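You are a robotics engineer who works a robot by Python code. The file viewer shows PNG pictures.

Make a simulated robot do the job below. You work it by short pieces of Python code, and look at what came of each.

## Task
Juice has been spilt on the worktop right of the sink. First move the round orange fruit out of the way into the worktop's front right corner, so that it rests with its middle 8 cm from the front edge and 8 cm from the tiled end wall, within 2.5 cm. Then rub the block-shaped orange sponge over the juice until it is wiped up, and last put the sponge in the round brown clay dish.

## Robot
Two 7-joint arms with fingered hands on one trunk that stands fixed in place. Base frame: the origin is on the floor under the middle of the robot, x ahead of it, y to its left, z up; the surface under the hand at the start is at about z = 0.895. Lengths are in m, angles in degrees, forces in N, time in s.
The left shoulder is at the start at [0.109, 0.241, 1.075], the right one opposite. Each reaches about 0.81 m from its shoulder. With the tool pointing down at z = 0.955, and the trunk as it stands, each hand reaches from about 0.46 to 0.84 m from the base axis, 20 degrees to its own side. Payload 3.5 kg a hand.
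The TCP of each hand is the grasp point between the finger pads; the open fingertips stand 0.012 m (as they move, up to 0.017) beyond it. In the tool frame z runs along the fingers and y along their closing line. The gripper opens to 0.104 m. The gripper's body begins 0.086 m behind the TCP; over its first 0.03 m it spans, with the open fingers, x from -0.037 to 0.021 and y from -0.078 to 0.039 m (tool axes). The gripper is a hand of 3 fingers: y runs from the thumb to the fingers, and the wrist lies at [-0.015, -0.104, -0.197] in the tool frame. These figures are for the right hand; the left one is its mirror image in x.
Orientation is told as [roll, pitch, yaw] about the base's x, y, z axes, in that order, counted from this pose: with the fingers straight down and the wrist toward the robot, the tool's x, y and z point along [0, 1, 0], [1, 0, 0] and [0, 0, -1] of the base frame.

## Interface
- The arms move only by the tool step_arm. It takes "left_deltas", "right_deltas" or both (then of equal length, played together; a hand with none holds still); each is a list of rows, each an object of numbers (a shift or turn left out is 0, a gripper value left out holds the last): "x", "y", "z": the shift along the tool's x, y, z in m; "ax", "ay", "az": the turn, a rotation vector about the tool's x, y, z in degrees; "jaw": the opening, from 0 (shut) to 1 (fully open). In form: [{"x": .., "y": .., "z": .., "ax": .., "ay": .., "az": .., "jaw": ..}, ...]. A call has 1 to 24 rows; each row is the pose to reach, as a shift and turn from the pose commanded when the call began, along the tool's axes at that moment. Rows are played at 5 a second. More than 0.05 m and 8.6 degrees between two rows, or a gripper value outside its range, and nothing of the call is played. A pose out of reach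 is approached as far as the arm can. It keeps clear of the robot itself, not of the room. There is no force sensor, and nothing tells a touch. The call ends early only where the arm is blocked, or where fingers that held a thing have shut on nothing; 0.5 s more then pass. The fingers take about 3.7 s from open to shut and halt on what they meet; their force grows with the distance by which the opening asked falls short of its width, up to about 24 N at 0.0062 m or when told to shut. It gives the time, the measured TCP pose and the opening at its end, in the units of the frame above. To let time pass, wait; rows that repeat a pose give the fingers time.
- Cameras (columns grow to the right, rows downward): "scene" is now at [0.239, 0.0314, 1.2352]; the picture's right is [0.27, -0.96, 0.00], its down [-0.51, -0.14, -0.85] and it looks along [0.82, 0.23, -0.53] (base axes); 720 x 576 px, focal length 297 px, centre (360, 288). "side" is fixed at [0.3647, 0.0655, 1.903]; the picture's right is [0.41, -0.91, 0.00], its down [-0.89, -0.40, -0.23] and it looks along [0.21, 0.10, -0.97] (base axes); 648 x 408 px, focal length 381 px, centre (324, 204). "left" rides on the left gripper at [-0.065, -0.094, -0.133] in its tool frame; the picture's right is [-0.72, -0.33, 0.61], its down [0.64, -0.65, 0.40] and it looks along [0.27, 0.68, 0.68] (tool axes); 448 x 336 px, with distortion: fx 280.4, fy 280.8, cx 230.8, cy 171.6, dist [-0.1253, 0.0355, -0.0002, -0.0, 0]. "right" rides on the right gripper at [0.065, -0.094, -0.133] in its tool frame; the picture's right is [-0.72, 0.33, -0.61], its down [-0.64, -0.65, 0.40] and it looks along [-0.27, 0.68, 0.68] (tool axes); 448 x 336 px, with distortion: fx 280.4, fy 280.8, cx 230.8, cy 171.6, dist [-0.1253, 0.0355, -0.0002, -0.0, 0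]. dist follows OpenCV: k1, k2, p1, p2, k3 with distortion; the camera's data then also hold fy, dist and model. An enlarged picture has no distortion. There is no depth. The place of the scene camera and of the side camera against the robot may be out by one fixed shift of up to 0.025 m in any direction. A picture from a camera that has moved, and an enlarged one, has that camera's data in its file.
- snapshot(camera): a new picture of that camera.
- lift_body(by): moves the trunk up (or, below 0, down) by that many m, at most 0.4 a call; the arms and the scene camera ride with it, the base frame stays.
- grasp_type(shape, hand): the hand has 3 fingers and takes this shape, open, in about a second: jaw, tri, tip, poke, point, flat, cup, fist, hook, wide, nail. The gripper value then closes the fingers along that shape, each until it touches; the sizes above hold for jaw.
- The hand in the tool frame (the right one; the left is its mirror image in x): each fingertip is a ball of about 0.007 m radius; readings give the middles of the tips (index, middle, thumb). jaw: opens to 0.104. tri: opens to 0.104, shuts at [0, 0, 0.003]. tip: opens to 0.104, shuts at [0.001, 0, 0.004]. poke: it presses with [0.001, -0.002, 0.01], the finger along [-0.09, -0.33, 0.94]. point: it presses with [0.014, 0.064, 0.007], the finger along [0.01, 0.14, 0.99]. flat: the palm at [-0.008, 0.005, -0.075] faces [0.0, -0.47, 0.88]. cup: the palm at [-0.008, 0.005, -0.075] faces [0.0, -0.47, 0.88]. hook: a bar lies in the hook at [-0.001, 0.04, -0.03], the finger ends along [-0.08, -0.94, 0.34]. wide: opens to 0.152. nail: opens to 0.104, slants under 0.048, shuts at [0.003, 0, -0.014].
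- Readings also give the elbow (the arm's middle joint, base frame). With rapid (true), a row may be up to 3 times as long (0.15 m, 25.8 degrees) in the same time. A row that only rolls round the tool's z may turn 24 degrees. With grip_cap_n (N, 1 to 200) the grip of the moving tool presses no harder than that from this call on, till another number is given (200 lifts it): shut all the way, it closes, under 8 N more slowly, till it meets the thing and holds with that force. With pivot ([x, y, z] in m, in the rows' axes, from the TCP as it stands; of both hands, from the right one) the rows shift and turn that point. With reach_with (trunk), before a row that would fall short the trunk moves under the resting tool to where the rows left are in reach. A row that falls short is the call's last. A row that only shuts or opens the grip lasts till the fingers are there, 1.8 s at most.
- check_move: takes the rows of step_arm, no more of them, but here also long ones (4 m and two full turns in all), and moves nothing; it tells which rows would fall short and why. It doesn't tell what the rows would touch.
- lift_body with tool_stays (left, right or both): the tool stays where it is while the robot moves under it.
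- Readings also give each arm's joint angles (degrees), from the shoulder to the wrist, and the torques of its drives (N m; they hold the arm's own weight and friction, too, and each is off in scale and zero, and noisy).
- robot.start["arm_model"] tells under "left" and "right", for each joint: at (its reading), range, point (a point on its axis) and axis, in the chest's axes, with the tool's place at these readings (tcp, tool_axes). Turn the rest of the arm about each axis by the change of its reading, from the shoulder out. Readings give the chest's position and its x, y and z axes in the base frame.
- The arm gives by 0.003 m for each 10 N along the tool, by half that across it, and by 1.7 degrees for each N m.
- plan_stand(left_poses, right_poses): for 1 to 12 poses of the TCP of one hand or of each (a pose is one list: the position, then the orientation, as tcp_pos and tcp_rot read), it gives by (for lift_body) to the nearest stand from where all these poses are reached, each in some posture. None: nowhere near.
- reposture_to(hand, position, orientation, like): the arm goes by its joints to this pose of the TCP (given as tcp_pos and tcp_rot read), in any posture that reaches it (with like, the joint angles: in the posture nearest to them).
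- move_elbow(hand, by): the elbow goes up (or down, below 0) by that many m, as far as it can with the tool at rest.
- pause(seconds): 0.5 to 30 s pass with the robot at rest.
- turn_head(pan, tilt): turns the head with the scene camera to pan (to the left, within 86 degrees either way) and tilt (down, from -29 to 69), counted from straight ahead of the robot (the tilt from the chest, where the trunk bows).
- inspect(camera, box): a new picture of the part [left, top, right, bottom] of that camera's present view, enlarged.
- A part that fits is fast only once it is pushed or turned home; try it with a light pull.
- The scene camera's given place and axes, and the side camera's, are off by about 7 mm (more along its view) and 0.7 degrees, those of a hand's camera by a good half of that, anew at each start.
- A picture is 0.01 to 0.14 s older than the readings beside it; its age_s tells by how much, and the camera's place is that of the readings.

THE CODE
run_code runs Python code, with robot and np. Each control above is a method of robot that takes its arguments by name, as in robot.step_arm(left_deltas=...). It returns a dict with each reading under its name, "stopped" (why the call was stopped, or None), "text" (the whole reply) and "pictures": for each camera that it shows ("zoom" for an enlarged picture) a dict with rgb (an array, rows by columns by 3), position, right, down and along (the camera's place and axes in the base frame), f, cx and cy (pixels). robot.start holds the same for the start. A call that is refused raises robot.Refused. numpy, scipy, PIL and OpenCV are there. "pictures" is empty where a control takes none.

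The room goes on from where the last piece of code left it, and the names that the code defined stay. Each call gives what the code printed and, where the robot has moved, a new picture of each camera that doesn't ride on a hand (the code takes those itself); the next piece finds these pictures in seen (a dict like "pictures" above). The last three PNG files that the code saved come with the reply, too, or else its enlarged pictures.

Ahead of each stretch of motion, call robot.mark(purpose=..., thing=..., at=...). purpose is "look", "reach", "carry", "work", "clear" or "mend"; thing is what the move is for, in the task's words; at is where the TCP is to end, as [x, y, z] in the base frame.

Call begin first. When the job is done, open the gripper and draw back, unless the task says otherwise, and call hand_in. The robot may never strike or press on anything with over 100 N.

Request:
begin()

```text
The code runs in /workdir/runs/start0.
time: 0.0
left_tcp_pos: [0.4414, 0.3776, 1.2369]
left_tcp_rot: [0.0, 0.0, 0.1]
left_grip_width: 0.1037
left_shape: jaw
left_fingertips: [[-0.0057, 0.0584, 0.0025], [0.0111, 0.0594, 0.0035], [0.0002, -0.0585, 0.0023]]
left_joint angles: [148.4, 61.3, -71.0, 89.6, 93.5, -115.2, 29.7]
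left_joint torques: [7.51, -6.51, 3.3, -1.09, -0.22, 0.54, 0.09]
left_elbow: [0.2234, 0.4936, 1.196]
right_tcp_pos: [0.5324, -0.0145, 1.2107]
right_tcp_rot: [0.0, 0.0, -0.1]
right_grip_width: 0.1034
right_shape: jaw
right_fingertips: [[0.0056, 0.0578, 0.0025], [-0.0107, 0.0592, 0.004], [0.0003, -0.0583, 0.0028]]
right_joint angles: [138.3, 7.1, -69.8, 70.7, -99.9, 107.6, -118.5]
right_joint torques: [11.57, 2.26, 5.28, -1.66, -0.35, -0.53, 0.09]
right_elbow: [0.3533, -0.2507, 1.2526]
trunk travel left (down, up): [-0.174, 0.58]
chest position: [0.0897, -0.0007, 1.081]
chest axes: [[0.9684, 0.0002, -0.2495], [-0.0002, 1.0, 0.0], [0.2495, 0.0, 0.9684]]
head pan, tilt: [15.4, 32.2]
at 0 s; pictures: scene, side
```

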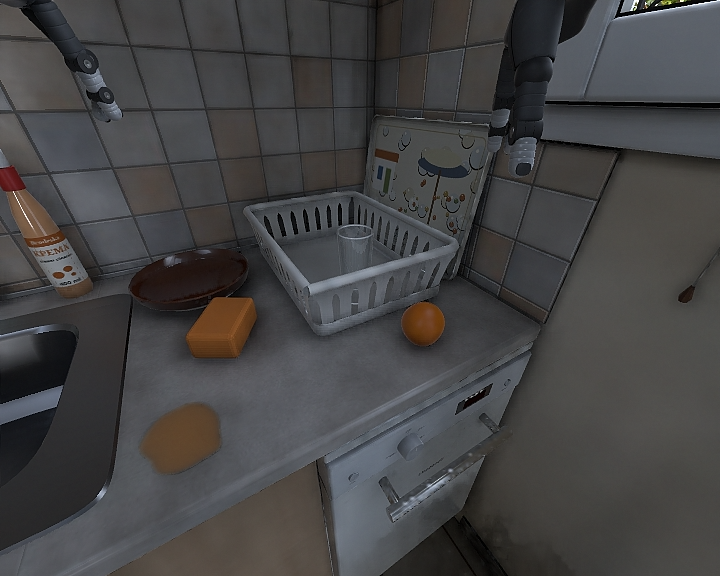

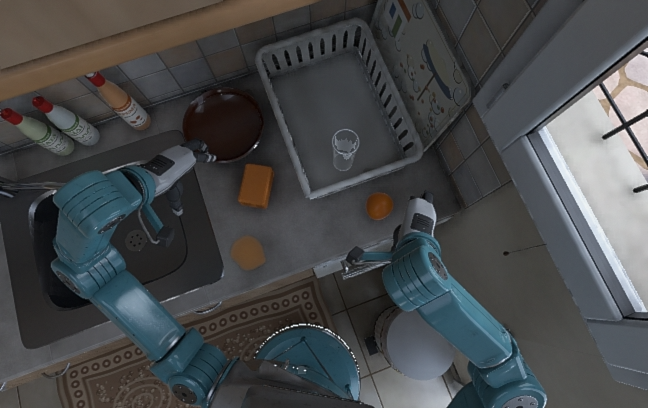

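```python
print(robot.start.keys())
for k,v in robot.start['pictures'].items():
    print(k,{a:b for a,b in v.items() if a!='rgb'})
print(robot.start['arm_model'])
print(robot.start['text'])
from PIL import Image
def save(im,n,s=1):
    I=Image.fromarray(im)
    if s!=1: I=I.resize((int(I.width*s),int(I.height*s)),Image.LANCZOS)
    I.save(n)
save(robot.start['pictures']['scene']['rgb'],'a.png',2)
save(robot.start['pictures']['side']['rgb'],'b.png',2)
```

```text
dict_keys(['stopped', 'text', 'time', 'left_tcp_pos', 'left_tcp_rot', 'left_grip_width', 'left_shape', 'left_fingertips', 'left_joint angles', 'left_joint torques', 'left_elbow', 'right_tcp_pos', 'right_tcp_rot', 'right_grip_width', 'right_shape', 'right_fingertips', 'right_joint angles', 'right_joint torques', 'right_elbow', 'trunk travel left (down, up)', 'chest position', 'chest axes', 'head pan, tilt', 'pictures', 'arm_model'])
scene {'position': array([0.239 , 0.0314, 1.2352]), 'right': array([ 0.2666, -0.9638,  0.    ]), 'down': array([-0.5136, -0.142 , -0.8462]), 'along': array([ 0.8156,  0.2256, -0.5329]), 'f': 297.4, 'cx': 360.0, 'cy': 288.0, 'age_s': 0.021}
right {'position': array([0.4385, 0.0497, 1.3431]), 'right': array([ 0.3266, -0.7193,  0.6131]), 'down': array([-0.6528, -0.6407, -0.404 ]), 'along': array([ 0.6834, -0.2683, -0.6789]), 'f': 280.4, 'cx': 230.8, 'cy': 171.6, 'fy': 280.8, 'dist': array([-0.1253,  0.0355, -0.0002, -0.    ,  0.    ]), 'model': 'radial', 'age_s': 0.033}
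left {'position': array([0.3486, 0.3128, 1.3699]), 'right': array([-0.3268, -0.7198, -0.6125]), 'down': array([-0.6533,  0.6404, -0.404 ]), 'along': array([ 0.683 ,  0.2681, -0.6794]), 'f': 280.4, 'cx': 230.8, 'cy': 171.6, 'fy': 280.8, 'dist': array([-0.1253,  0.0355, -0.0002, -0.    ,  0.    ]), 'model': 'radial', 'age_s': 0.044}
side {'position': array([0.3647, 0.0655, 1.903 ]), 'right': array([ 0.4116, -0.9114,  0.    ]), 'down': array([-0.8863, -0.4002, -0.233 ]), 'along': array([ 0.2123,  0.0959, -0.9725]), 'f': 381.4, 'cx': 324.0, 'cy': 204.0, 'age_s': 0.047}
{'left': {'at': [148.42, 61.33, -70.97, 89.59, 93.5, -115.17, 29.7], 'range': [[-66.0, 170.0], [-23.0, 147.0], [-147.0, 147.0], [2.0, 144.0], [-164.0, 164.0], [-115.0, 115.0], [-172.0, 172.0]], 'point': [[0.02, 0.1735, 0.0], [0.02, 0.2405, 0.0], [0.0427, 0.3199, 0.037], [0.1003, 0.4921, 0.1485], [0.1216, 0.4776, 0.2385], [0.1516, 0.3929, 0.4051], [0.1946, 0.3929, 0.3708]], 'axis': [[0.0, -1.0, 0.0], [-0.8519, 0.0, 0.5237], [-0.2513, -0.8774, -0.4087], [0.9552, -0.1564, -0.2514], [-0.1584, 0.4473, -0.8802], [-0.308, -0.8694, -0.3864], [-0.7817, -0.0002, 0.6237]], 'slides': [False, False, False, False, False, False, False], 'tcp': [0.3019, 0.3778, 0.2401], 'tool_axes': [[-0.0011, 1.0, -0.001], [0.9685, 0.0013, 0.2489], [0.2489, -0.0007, -0.9685]]}, 'right': {'at': [138.31, 7.09, -69.78, 70.7, -99.85, 107.55, -118.47], 'range': [[-66.0, 170.0], [-23.0, 147.0], [-147.0, 147.0], [2.0, 144.0], [-164.0, 164.0], [-115.0, 115.0], [-172.0, 172.0]], 'point': [[0.02, -0.1735, 0.0], [0.02, -0.2405, 0.0], [0.0797, -0.2517, 0.067], [0.2139, -0.251, 0.2326], [0.2377, -0.1885, 0.2981], [0.2466, -0.0299, 0.401], [0.2897, -0.0298, 0.3667]], 'axis': [[0.0, -1.0, 0.0], [0.7467, 0.0, -0.6651], [0.66, -0.1234, 0.741], [-0.7291, -0.343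, 0.5923], [0.0473, 0.8381, 0.5435], [-0.548, 0.4767, -0.6874], [0.782, 0.0002, -0.6233]], 'slides': [False, False, False, False, False, False, False], 'tcp': [0.397, -0.0147, 0.236], 'tool_axes': [[-0.0002, 1.0, 0.0001], [0.9684, 0.0002, 0.2494], [0.2494, 0.0001, -0.9684]]}}
time: 0.0
left_tcp_pos: [0.4414, 0.3776, 1.2369]
left_tcp_rot: [0.0, 0.0, 0.1]
left_grip_width: 0.1037
left_shape: jaw
left_fingertips: [[-0.0057, 0.0584, 0.0025], [0.0111, 0.0594, 0.0035], [0.0002, -0.0585, 0.0023]]
left_joint angles: [148.4, 61.3, -71.0, 89.6, 93.5, -115.2, 29.7]
left_joint torques: [7.51, -6.51, 3.3, -1.09, -0.22, 0.54, 0.09]
left_elbow: [0.2234, 0.4936, 1.196]
right_tcp_pos: [0.5324, -0.0145, 1.2107]
right_tcp_rot: [0.0, 0.0, -0.1]
right_grip_width: 0.1034
right_shape: jaw
right_fingertips: [[0.0056, 0.0578, 0.0025], [-0.0107, 0.0592, 0.004], [0.0003, -0.0583, 0.0028]]
right_joint angles: [138.3, 7.1, -69.8, 70.7, -99.9, 107.6, -118.5]
right_joint torques: [11.57, 2.26, 5.28, -1.66, -0.35, -0.53, 0.09]
right_elbow: [0.3533, -0.2507, 1.2526]
trunk travel left (down, up): [-0.174, 0.58]
chest position: [0.0897, -0.0007, 1.081]
chest axes: [[0.9684, 0.0002, -0.2495], [-0.0002, 1.0, 0.0], [0.2495, 0.0, 0.9684]]
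head pan, tilt: [15.4, 32.2]
at 0 s; pictures: a.png, b.png
```

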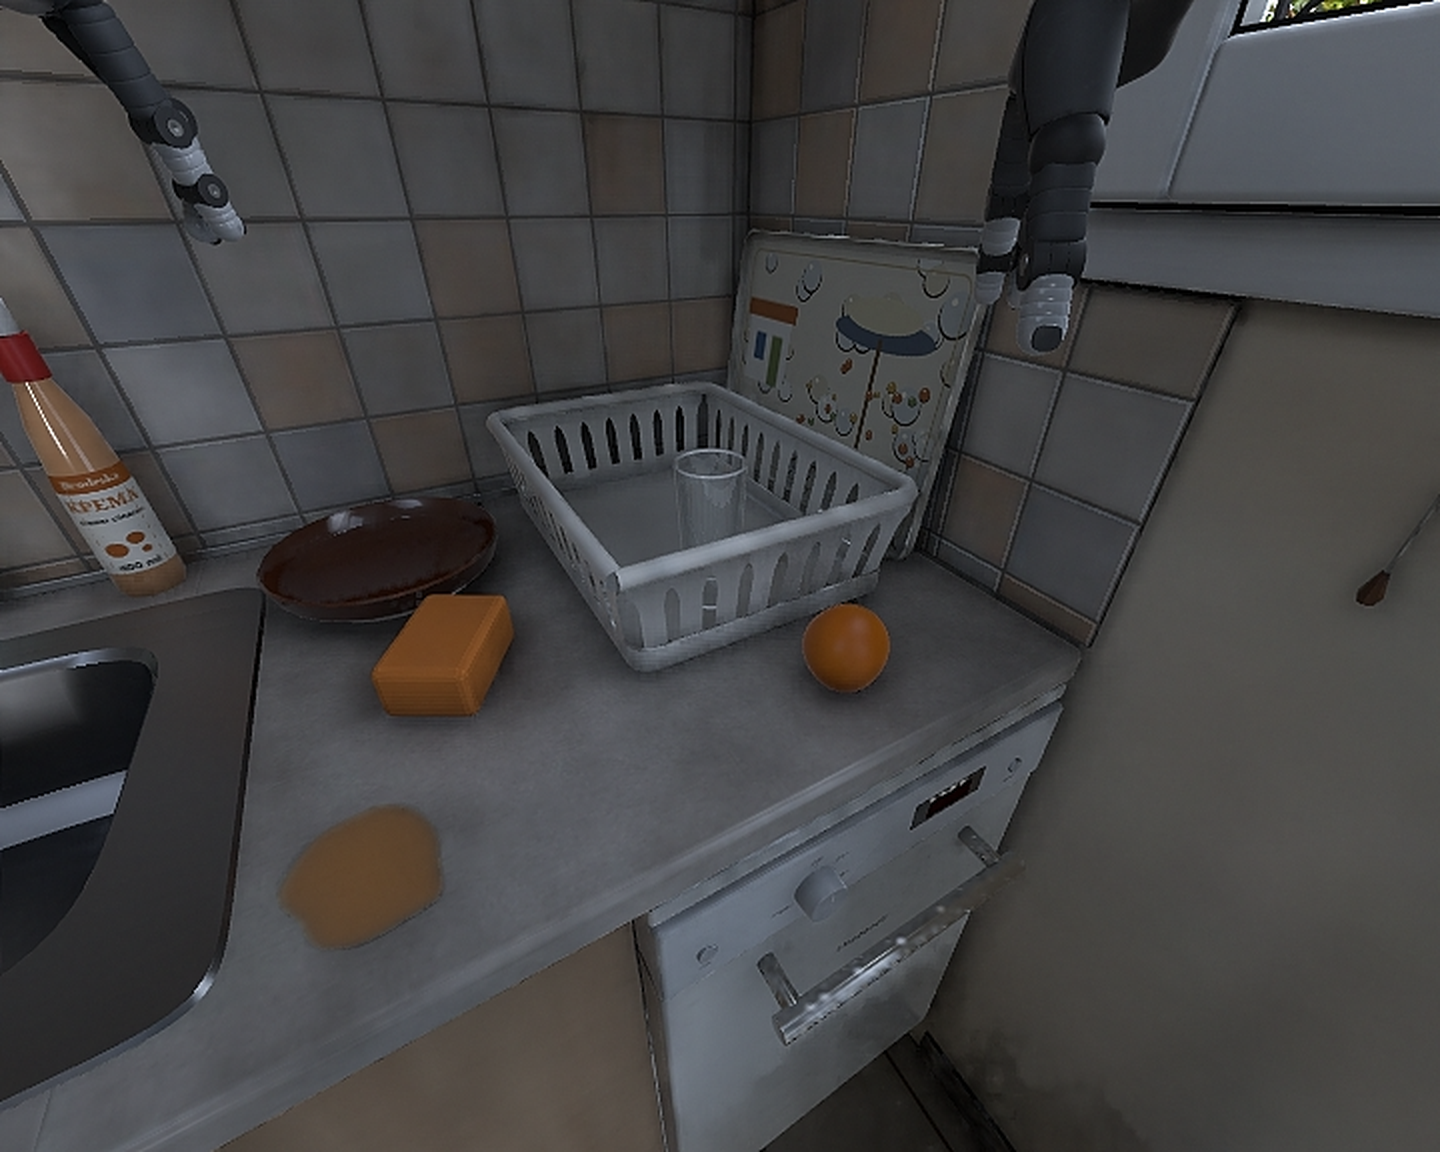

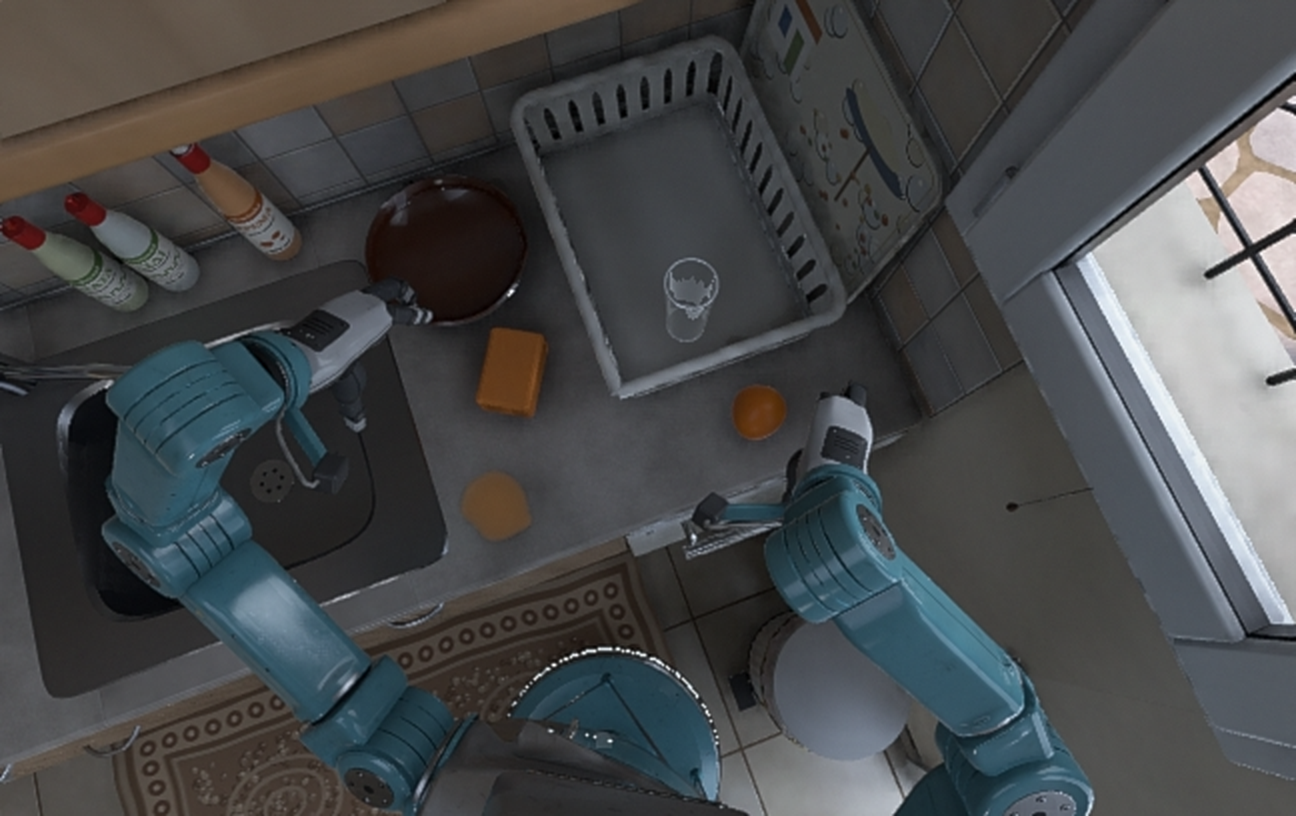

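```python
import cv2
S=robot.start['pictures']
def ray(c,u,v):
    if 'dist' in c and c.get('dist') is not None:
        K=np.array([[c['f'],0,c['cx']],[0,c.get('fy',c['f']),c['cy']],[0,0,1]])
        p=cv2.undistortPoints(np.array([[[u,v]]],float),K,np.array(c['dist'],float))[0,0]
        x,y=p
    else:
        x,y=(u-c['cx'])/c['f'],(v-c['cy'])/c['f']
    d=np.array(c['along'])+x*np.array(c['right'])+y*np.array(c['down'])
    return np.array(c['position']),d/np.linalg.norm(d)
def onz(c,u,v,z=0.895):
    o,d=ray(c,u,v); return o+d*(z-o[2])/d[2]
def proj(c,P):
    q=np.array(P)-np.array(c['position'])
    x,y,z=q@c['right'],q@c['down'],q@c['along']
    x/=z;y/=z
    if 'dist' in c and c.get('dist') is not None:
        k1,k2,p1,p2,k3=c['dist']; r=x*x+y*y; s=1+k1*r+k2*r*r+k3*r**3
        x,y=x*s+2*p1*x*y+p2*(r+2*x*x),y*s+p1*(r+2*y*y)+2*p2*x*y
    return np.array([c['cx']+c['f']*x,c['cy']+c.get('fy',c['f'])*y])
def tri(*rs):
    A=np.zeros((3,3));b=np.zeros(3)
    for o,d in rs:
        M=np.eye(3)-np.outer(d,d);A+=M;b+=M@o
    P=np.linalg.solve(A,b)
    return P,[np.linalg.norm(np.cross(P-o,d)) for o,d in rs]
np.set_printoptions(precision=4,suppress=True)
z1=robot.inspect(camera='scene',box=[380,240,570,392])['pictures']['zoom']
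print({a:b for a,b in z1.items() if a!='rgb'},z1['rgb'].shape)
save(z1['rgb'],'a.png',1.5)
save(S['right']['rgb'],'b.png',2.5)
save(S['left']['rgb'],'c.png',2.5)
```

```text
{'position': array([0.239 , 0.0314, 1.2352]), 'right': array([ 0.2666, -0.9638,  0.    ]), 'down': array([-0.5136, -0.142 , -0.8462]), 'along': array([ 0.8156,  0.2256, -0.5329]), 'f': 1127.0, 'cx': -75.8, 'cy': 181.9, 'age_s': 0.021} (576, 720, 3)
at 0 s; pictures: a.png, b.png, c.png
```

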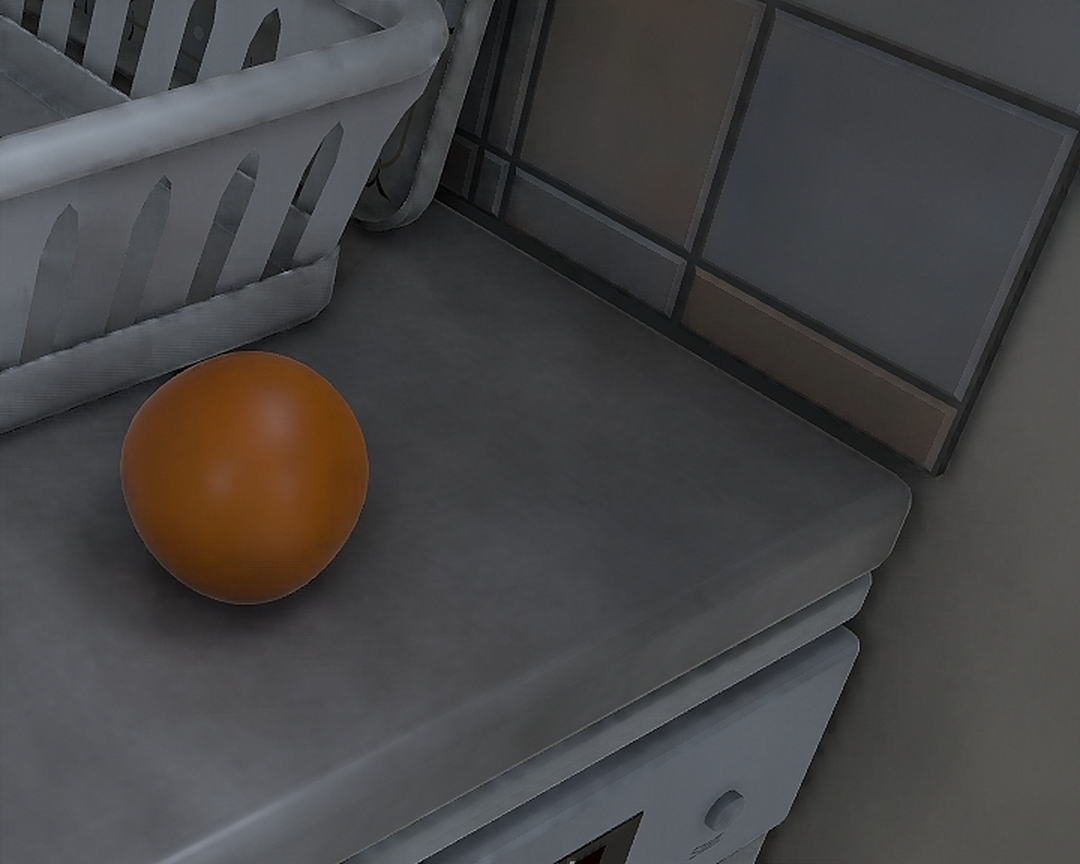

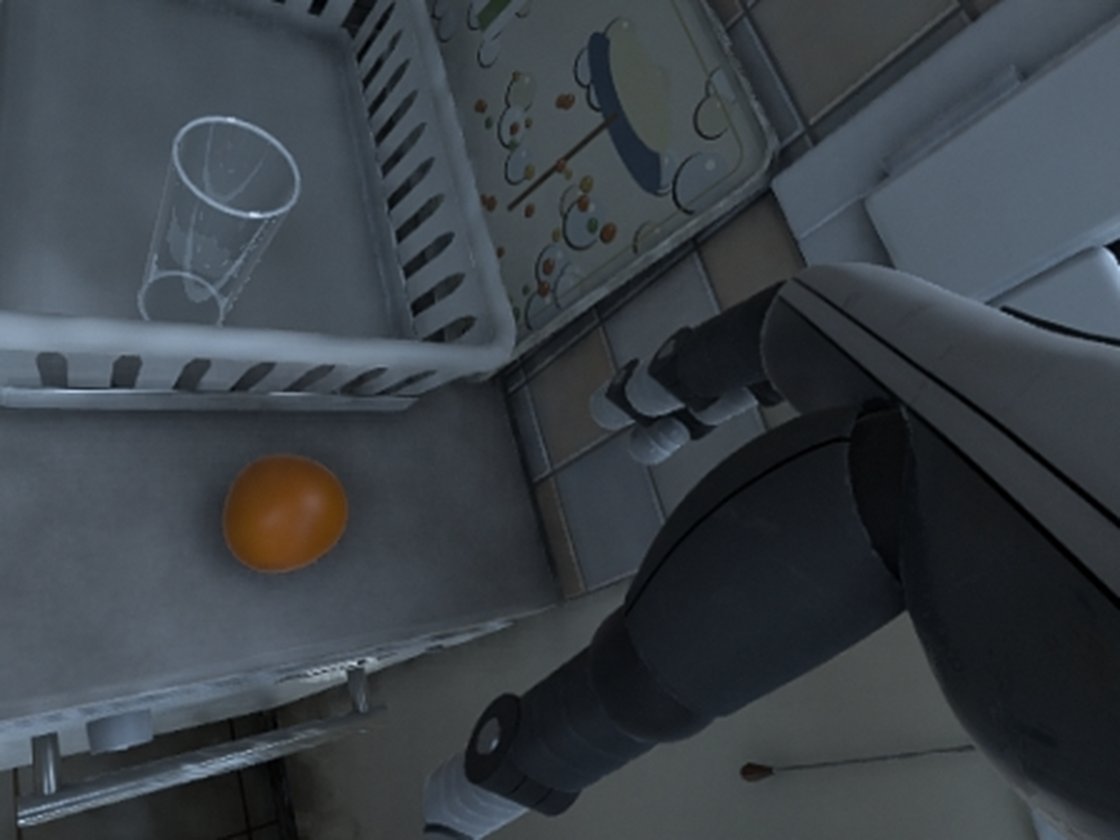

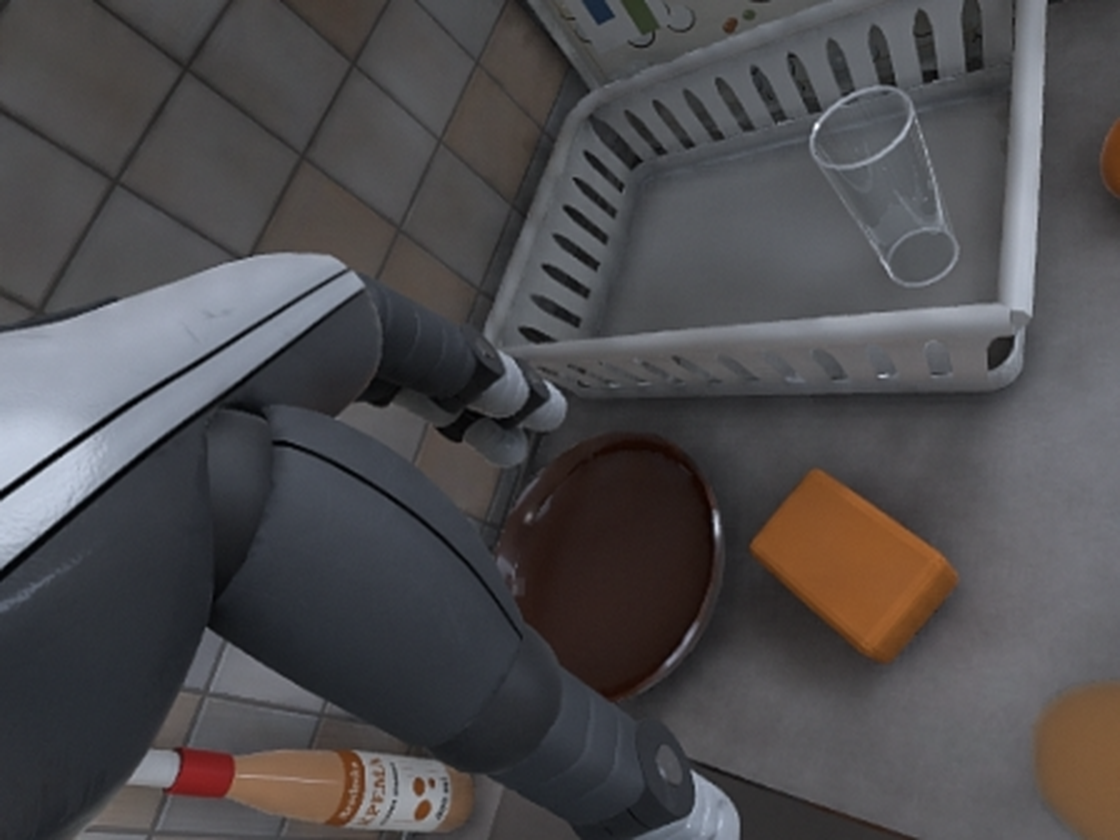

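```python
def zoom(cam,box,n=None,s=1,gain=1.0):
    z=robot.inspect(camera=cam,box=box)['pictures']['zoom']
    if n: save(np.clip(z['rgb'].astype(float)*gain,0,255).astype(np.uint8),n,s)
    return z
zr=zoom('right',[60,130,260,280],'a.png',2.5,1.6)
zs=zoom('side',[350,150,490,238],'b.png',2,1.6)
zl=zoom('left',[180,130,448,331],'c.png',2.5,1.4)
for z in (zr,zs,zl): print({a:b for a,b in z.items() if a!='rgb'},z['rgb'].shape)
```

```text
{'position': array([0.4385, 0.0497, 1.3431]), 'right': array([ 0.3266, -0.7193,  0.6131]), 'down': array([-0.6528, -0.6407, -0.404 ]), 'along': array([ 0.6834, -0.2683, -0.6789]), 'f': 587.0, 'cx': 383.3, 'cy': 91.1, 'age_s': 0.033} (333, 448, 3)
{'position': array([0.3647, 0.0655, 1.903 ]), 'right': array([ 0.4116, -0.9114,  0.    ]), 'down': array([-0.8863, -0.4002, -0.233 ]), 'along': array([ 0.2123,  0.0959, -0.9725]), 'f': 1765.4, 'cx': -120.3, 'cy': 250.3, 'age_s': 0.047} (408, 648, 3)
{'position': array([0.3486, 0.3128, 1.3699]), 'right': array([-0.3268, -0.7198, -0.6125]), 'down': array([-0.6533,  0.6404, -0.404 ]), 'along': array([ 0.683 ,  0.2681, -0.6794]), 'f': 422.2, 'cx': 82.9, 'cy': 67.3, 'age_s': 0.044} (333, 448, 3)
at 0 s; pictures: a.png, b.png, c.png
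```

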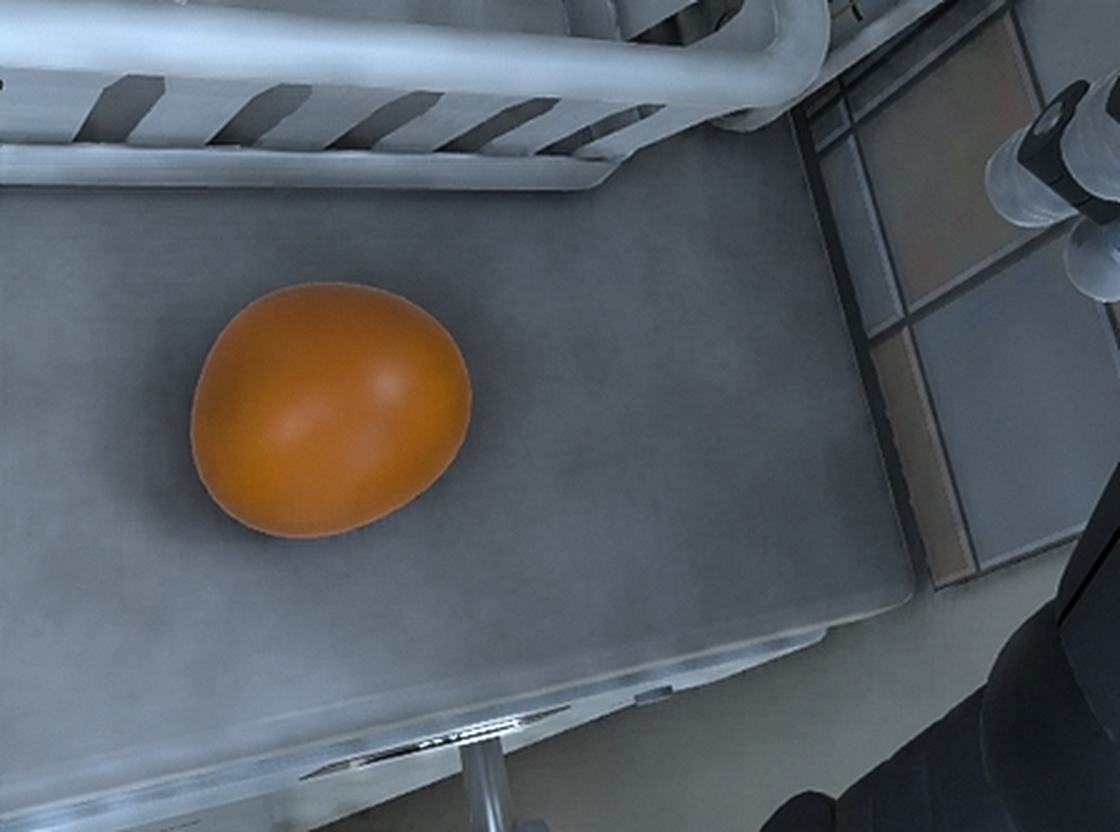

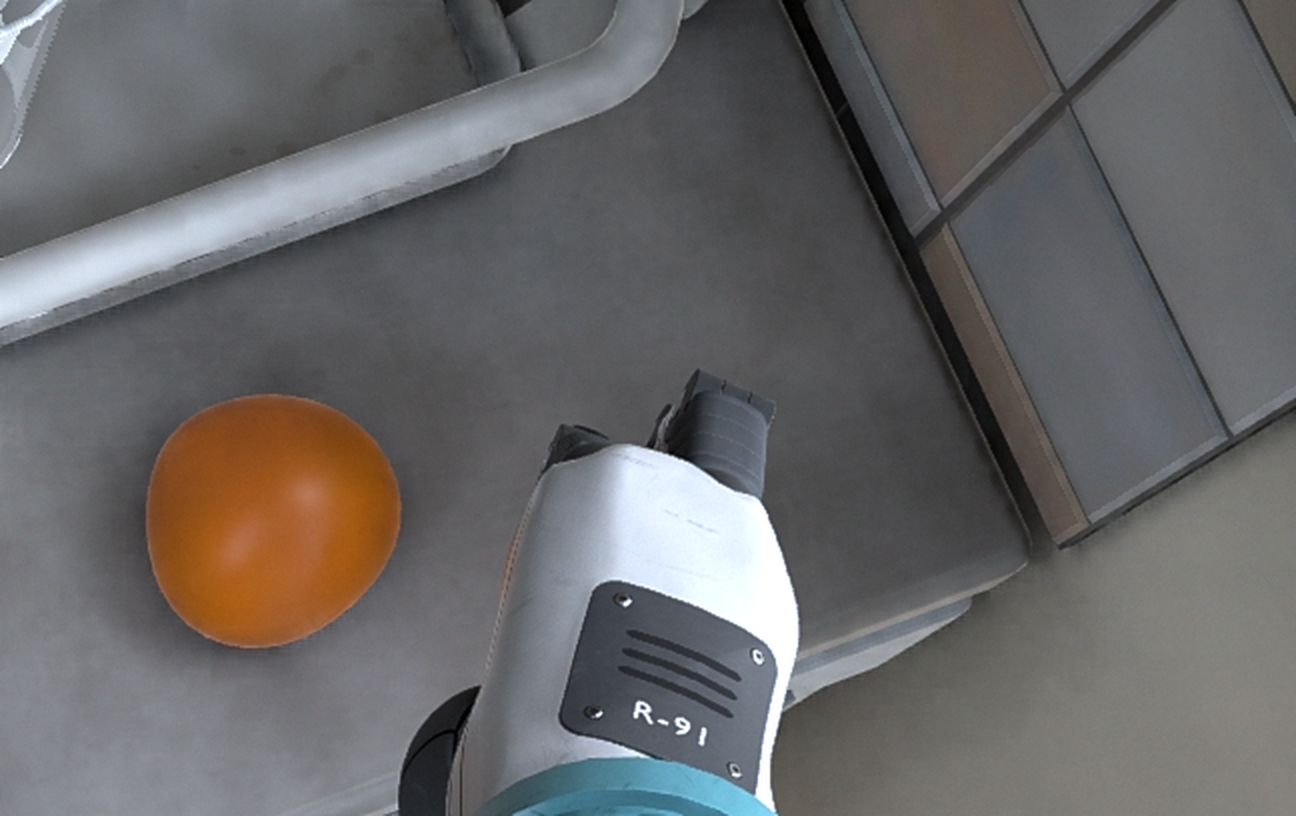

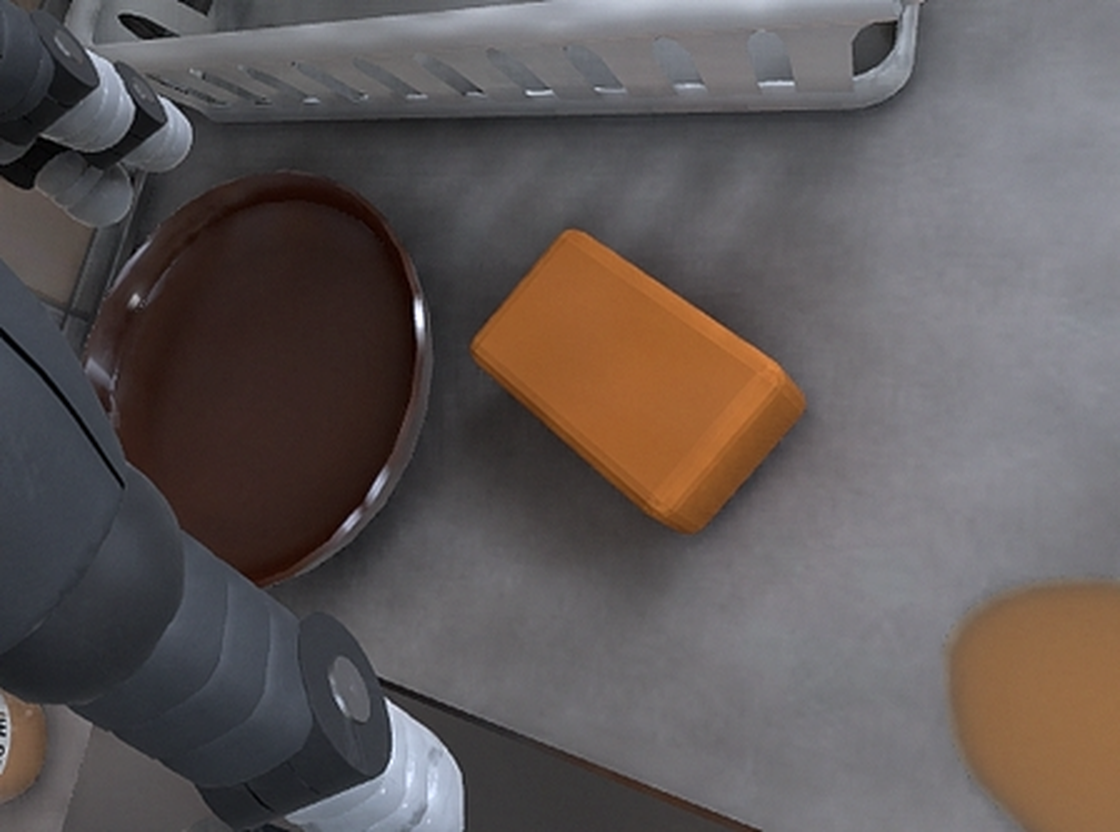

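```python
z2=zoom('scene',[110,235,290,379],'a.png',1.5,1.5)
zs2=zoom('side',[150,150,350,276],'b.png',2,1.5)
z3=zoom('scene',[90,360,340,560],'c.png',1.5,1.5)
```

```text
at 0 s; pictures: a.png, b.png, c.png
```

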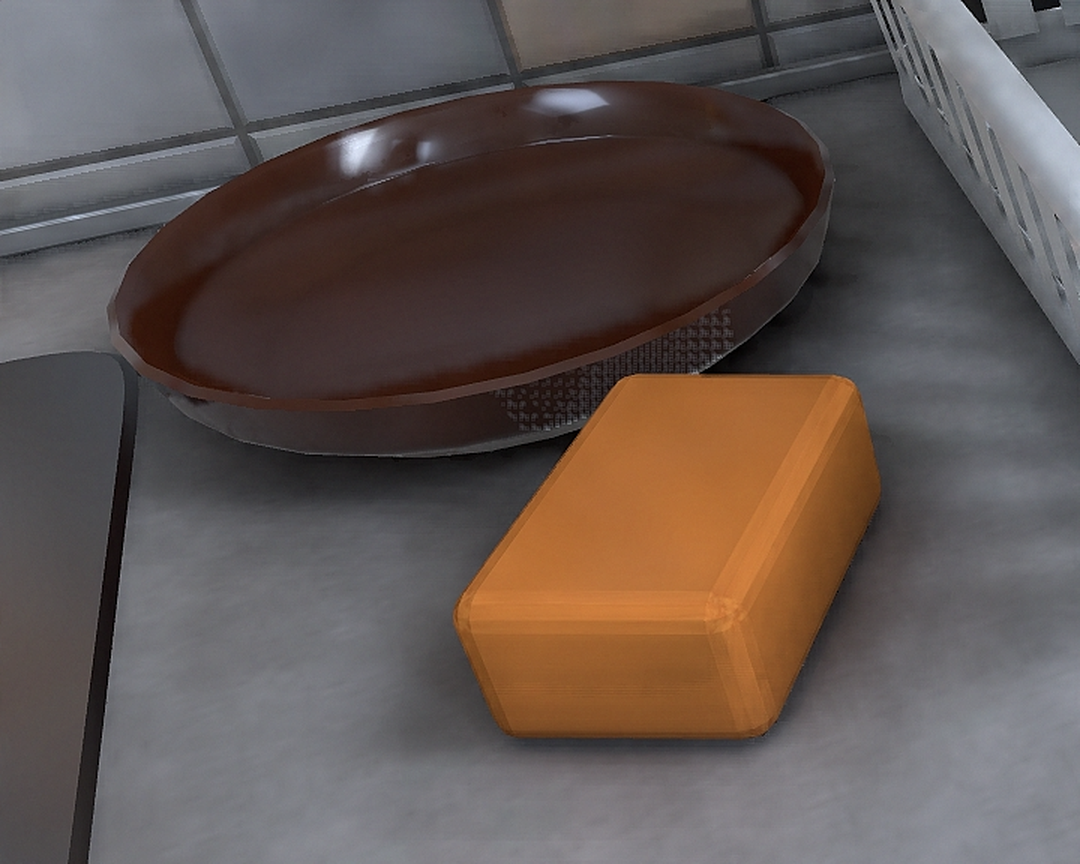

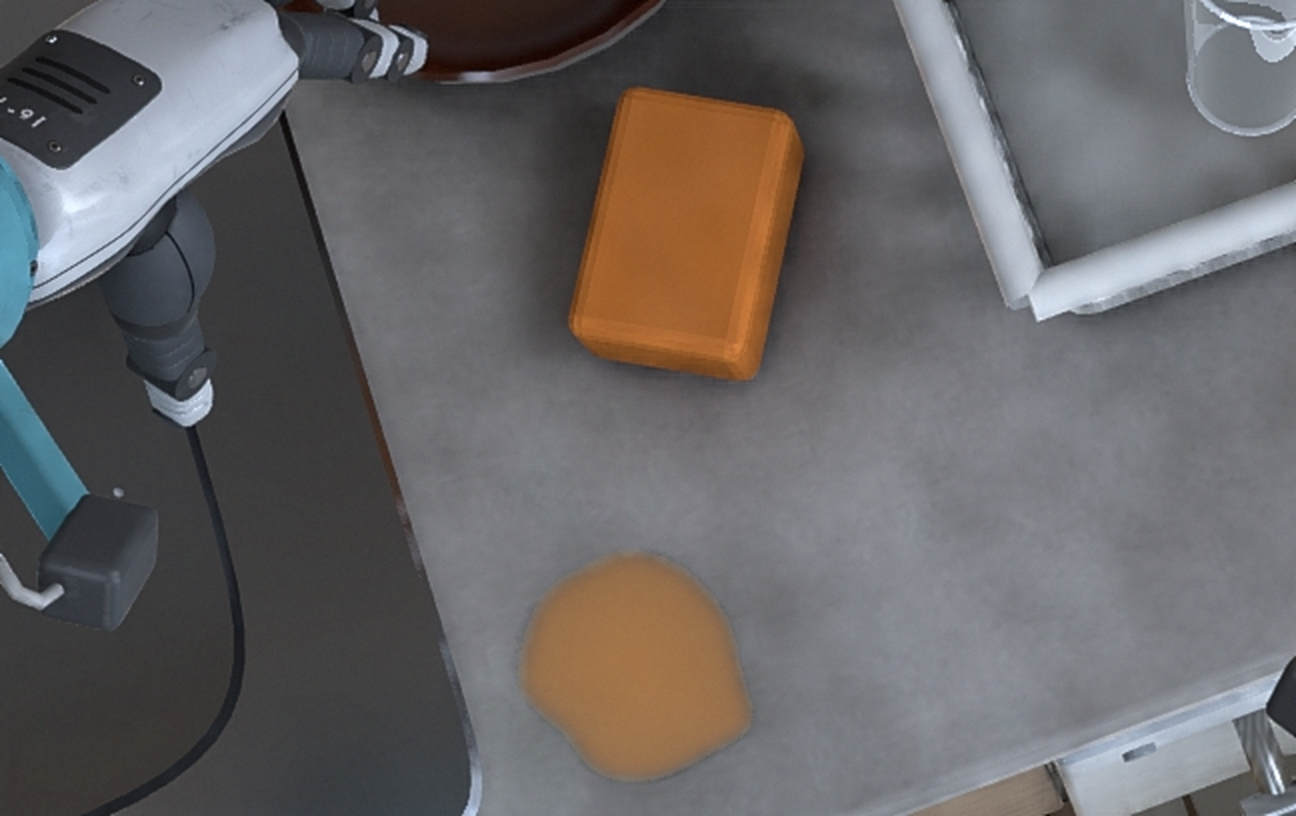

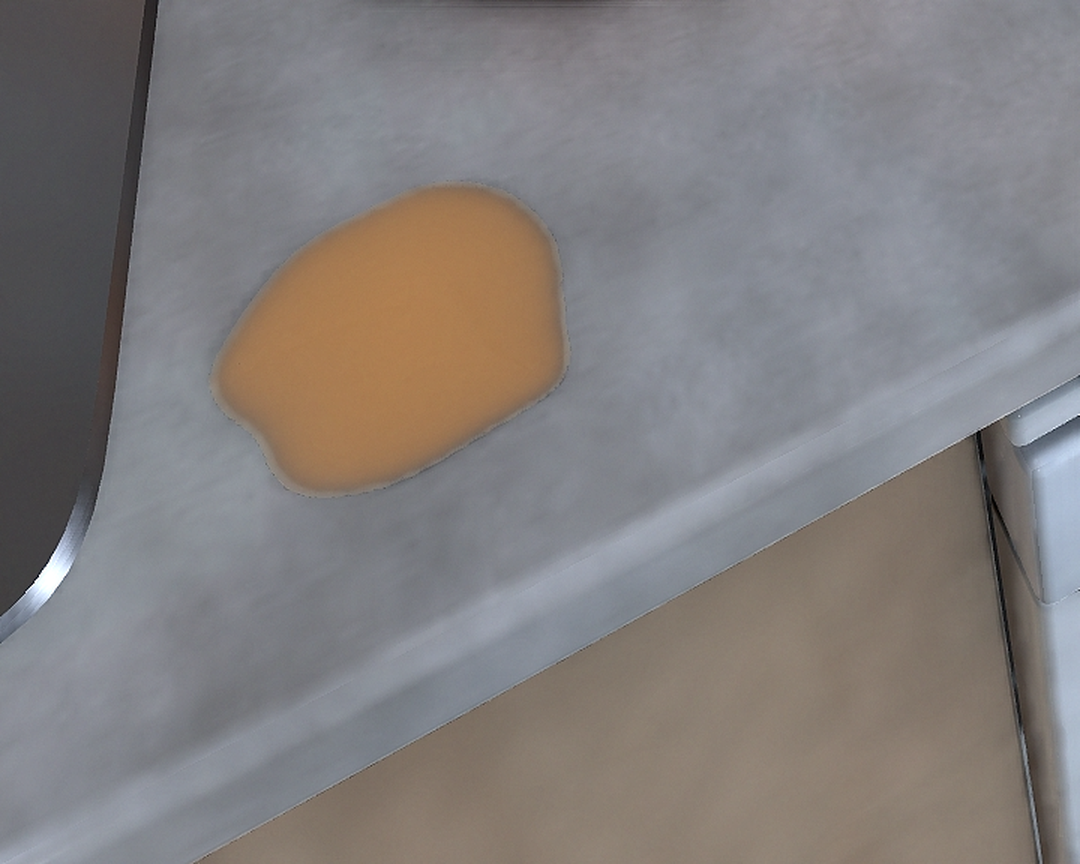

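```python
from PIL import ImageDraw
from scipy.spatial.transform import Rotation as Rot
R0=np.array([[0,1,0],[1,0,0],[0,0,-1]],float).T
def Rtool(rpy): return Rot.from_euler('xyz',rpy,degrees=True).as_matrix()@R0
def rpy_of(R): return Rot.from_matrix(R@R0.T).as_euler('xyz',degrees=True)
def tips(r,h):
    R=Rtool(r[h+'_tcp_rot']);return np.array(r[h+'_tcp_pos'])+np.array(r[h+'_fingertips'])@R.T
def draw(c,pts,n,s=1.5,gain=1.5,col='lime'):
    I=Image.fromarray(np.clip(c['rgb'].astype(float)*gain,0,255).astype(np.uint8));I=I.resize((int(I.width*s),int(I.height*s)),Image.LANCZOS)
    d=ImageDraw.Draw(I)
    for P in pts:
        u,v=proj(c,P)*s; d.ellipse([u-3,v-3,u+3,v+3],outline=col)
    I.save(n)
zt1=zoom('scene',[460,100,560,180]);zt2=zoom('scene',[50,50,150,130]);zt3=zoom('side',[130,130,280,224])
T=np.vstack([tips(robot.start,'right'),tips(robot.start,'left')]);print(T)
draw(zt1,T,'a.png');draw(zt2,T,'b.png');draw(zt3,T,'c.png',2)
```

```text
[[ 0.5902 -0.009   1.2082]
 [ 0.5916 -0.0253  1.2067]
 [ 0.4741 -0.0141  1.2079]
 [ 0.4998  0.372   1.2344]
 [ 0.5008  0.3888  1.2334]
 [ 0.3829  0.3777  1.2346]]
at 0 s; pictures: a.png, b.png, c.png
```

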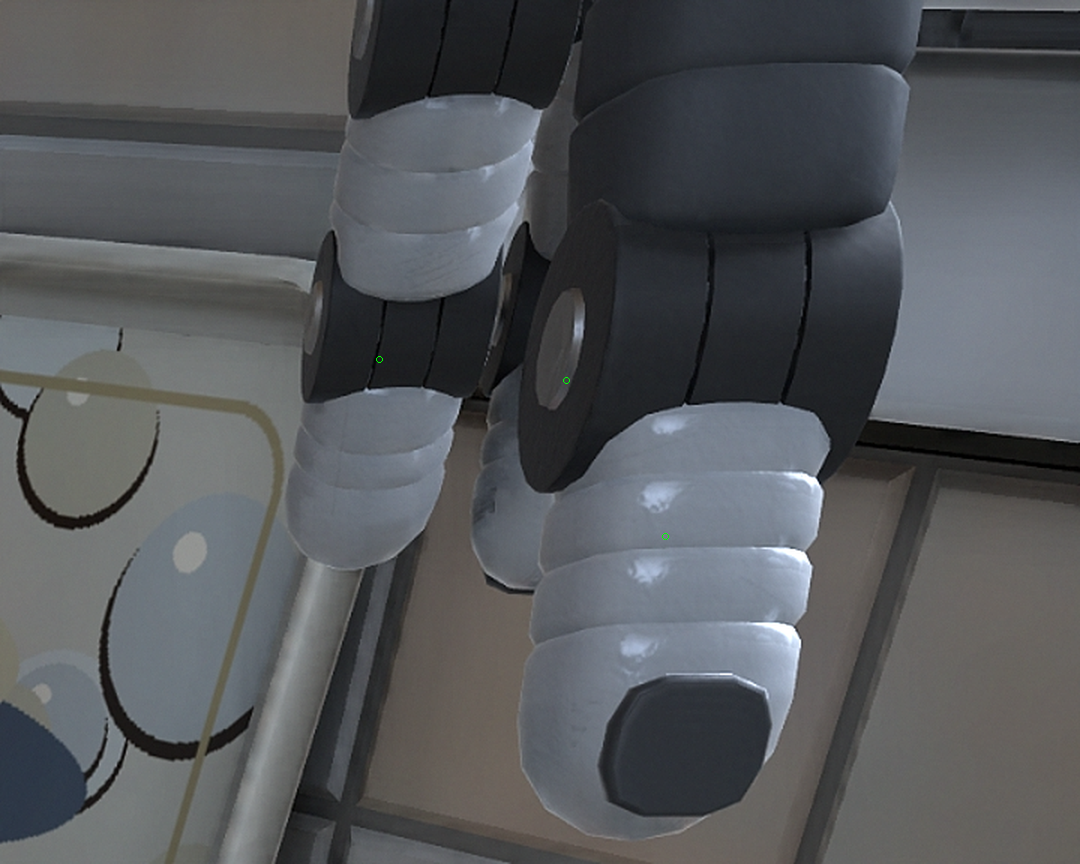

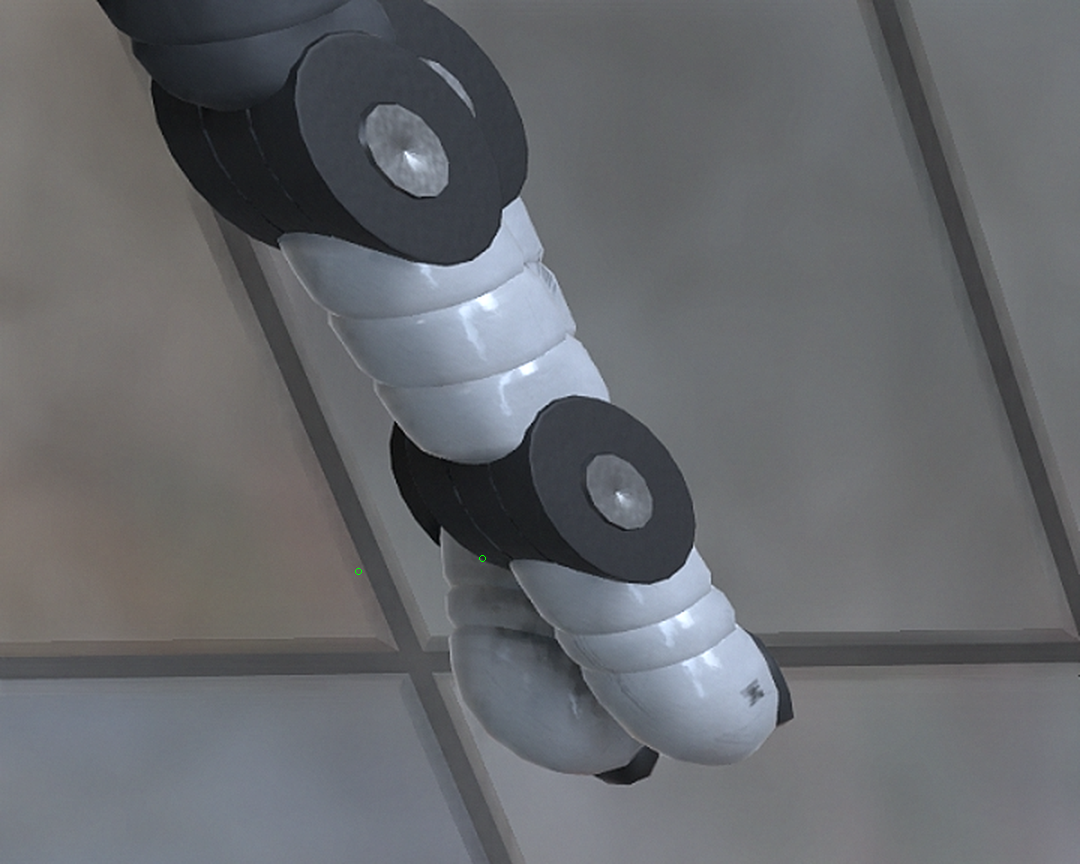

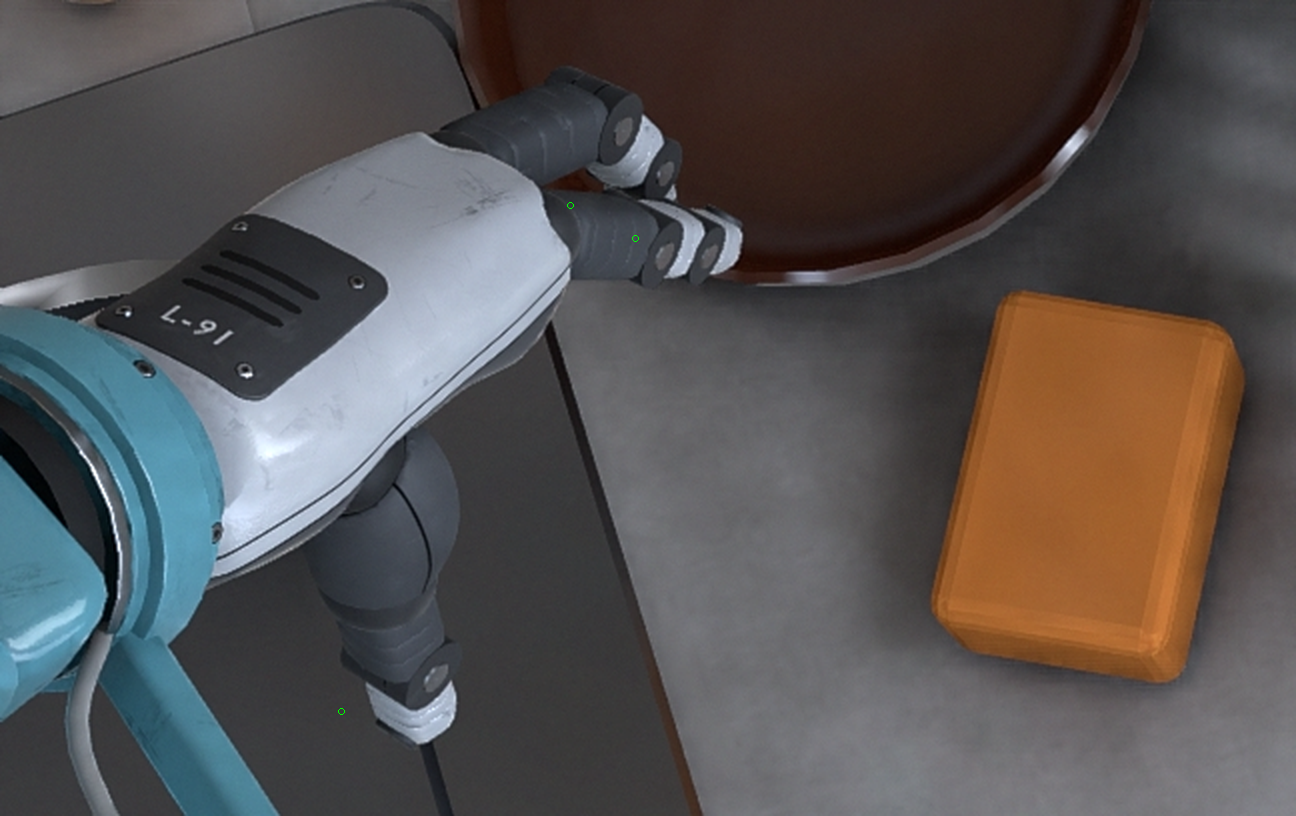

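```python
zt4=zoom('right',[200,110,330,208]);zt5=zoom('left',[130,110,260,208])
draw(zt4,T,'a.png',2);draw(zt5,T,'b.png',2)
zg=[zoom('scene',[290,200,400,288]),zoom('side',[290,115,430,203]),zoom('right',[0,20,160,140]),zoom('left',[290,20,448,140])]
W=Image.new('RGB',(1440,1152))
for i,z in enumerate(zg):
    I=Image.fromarray(np.clip(z['rgb']*1.5,0,255).astype(np.uint8)); s=720/I.width; print(s)
    W.paste(I.resize((720,int(I.height*s)),Image.LANCZOS),((i%2)*720,(i//2)*576))
W.save('c.png')
```

```text
1.0
1.1111111111111112
1.6071428571428572
1.6071428571428572
at 0 s; pictures: a.png, b.png, c.png
```

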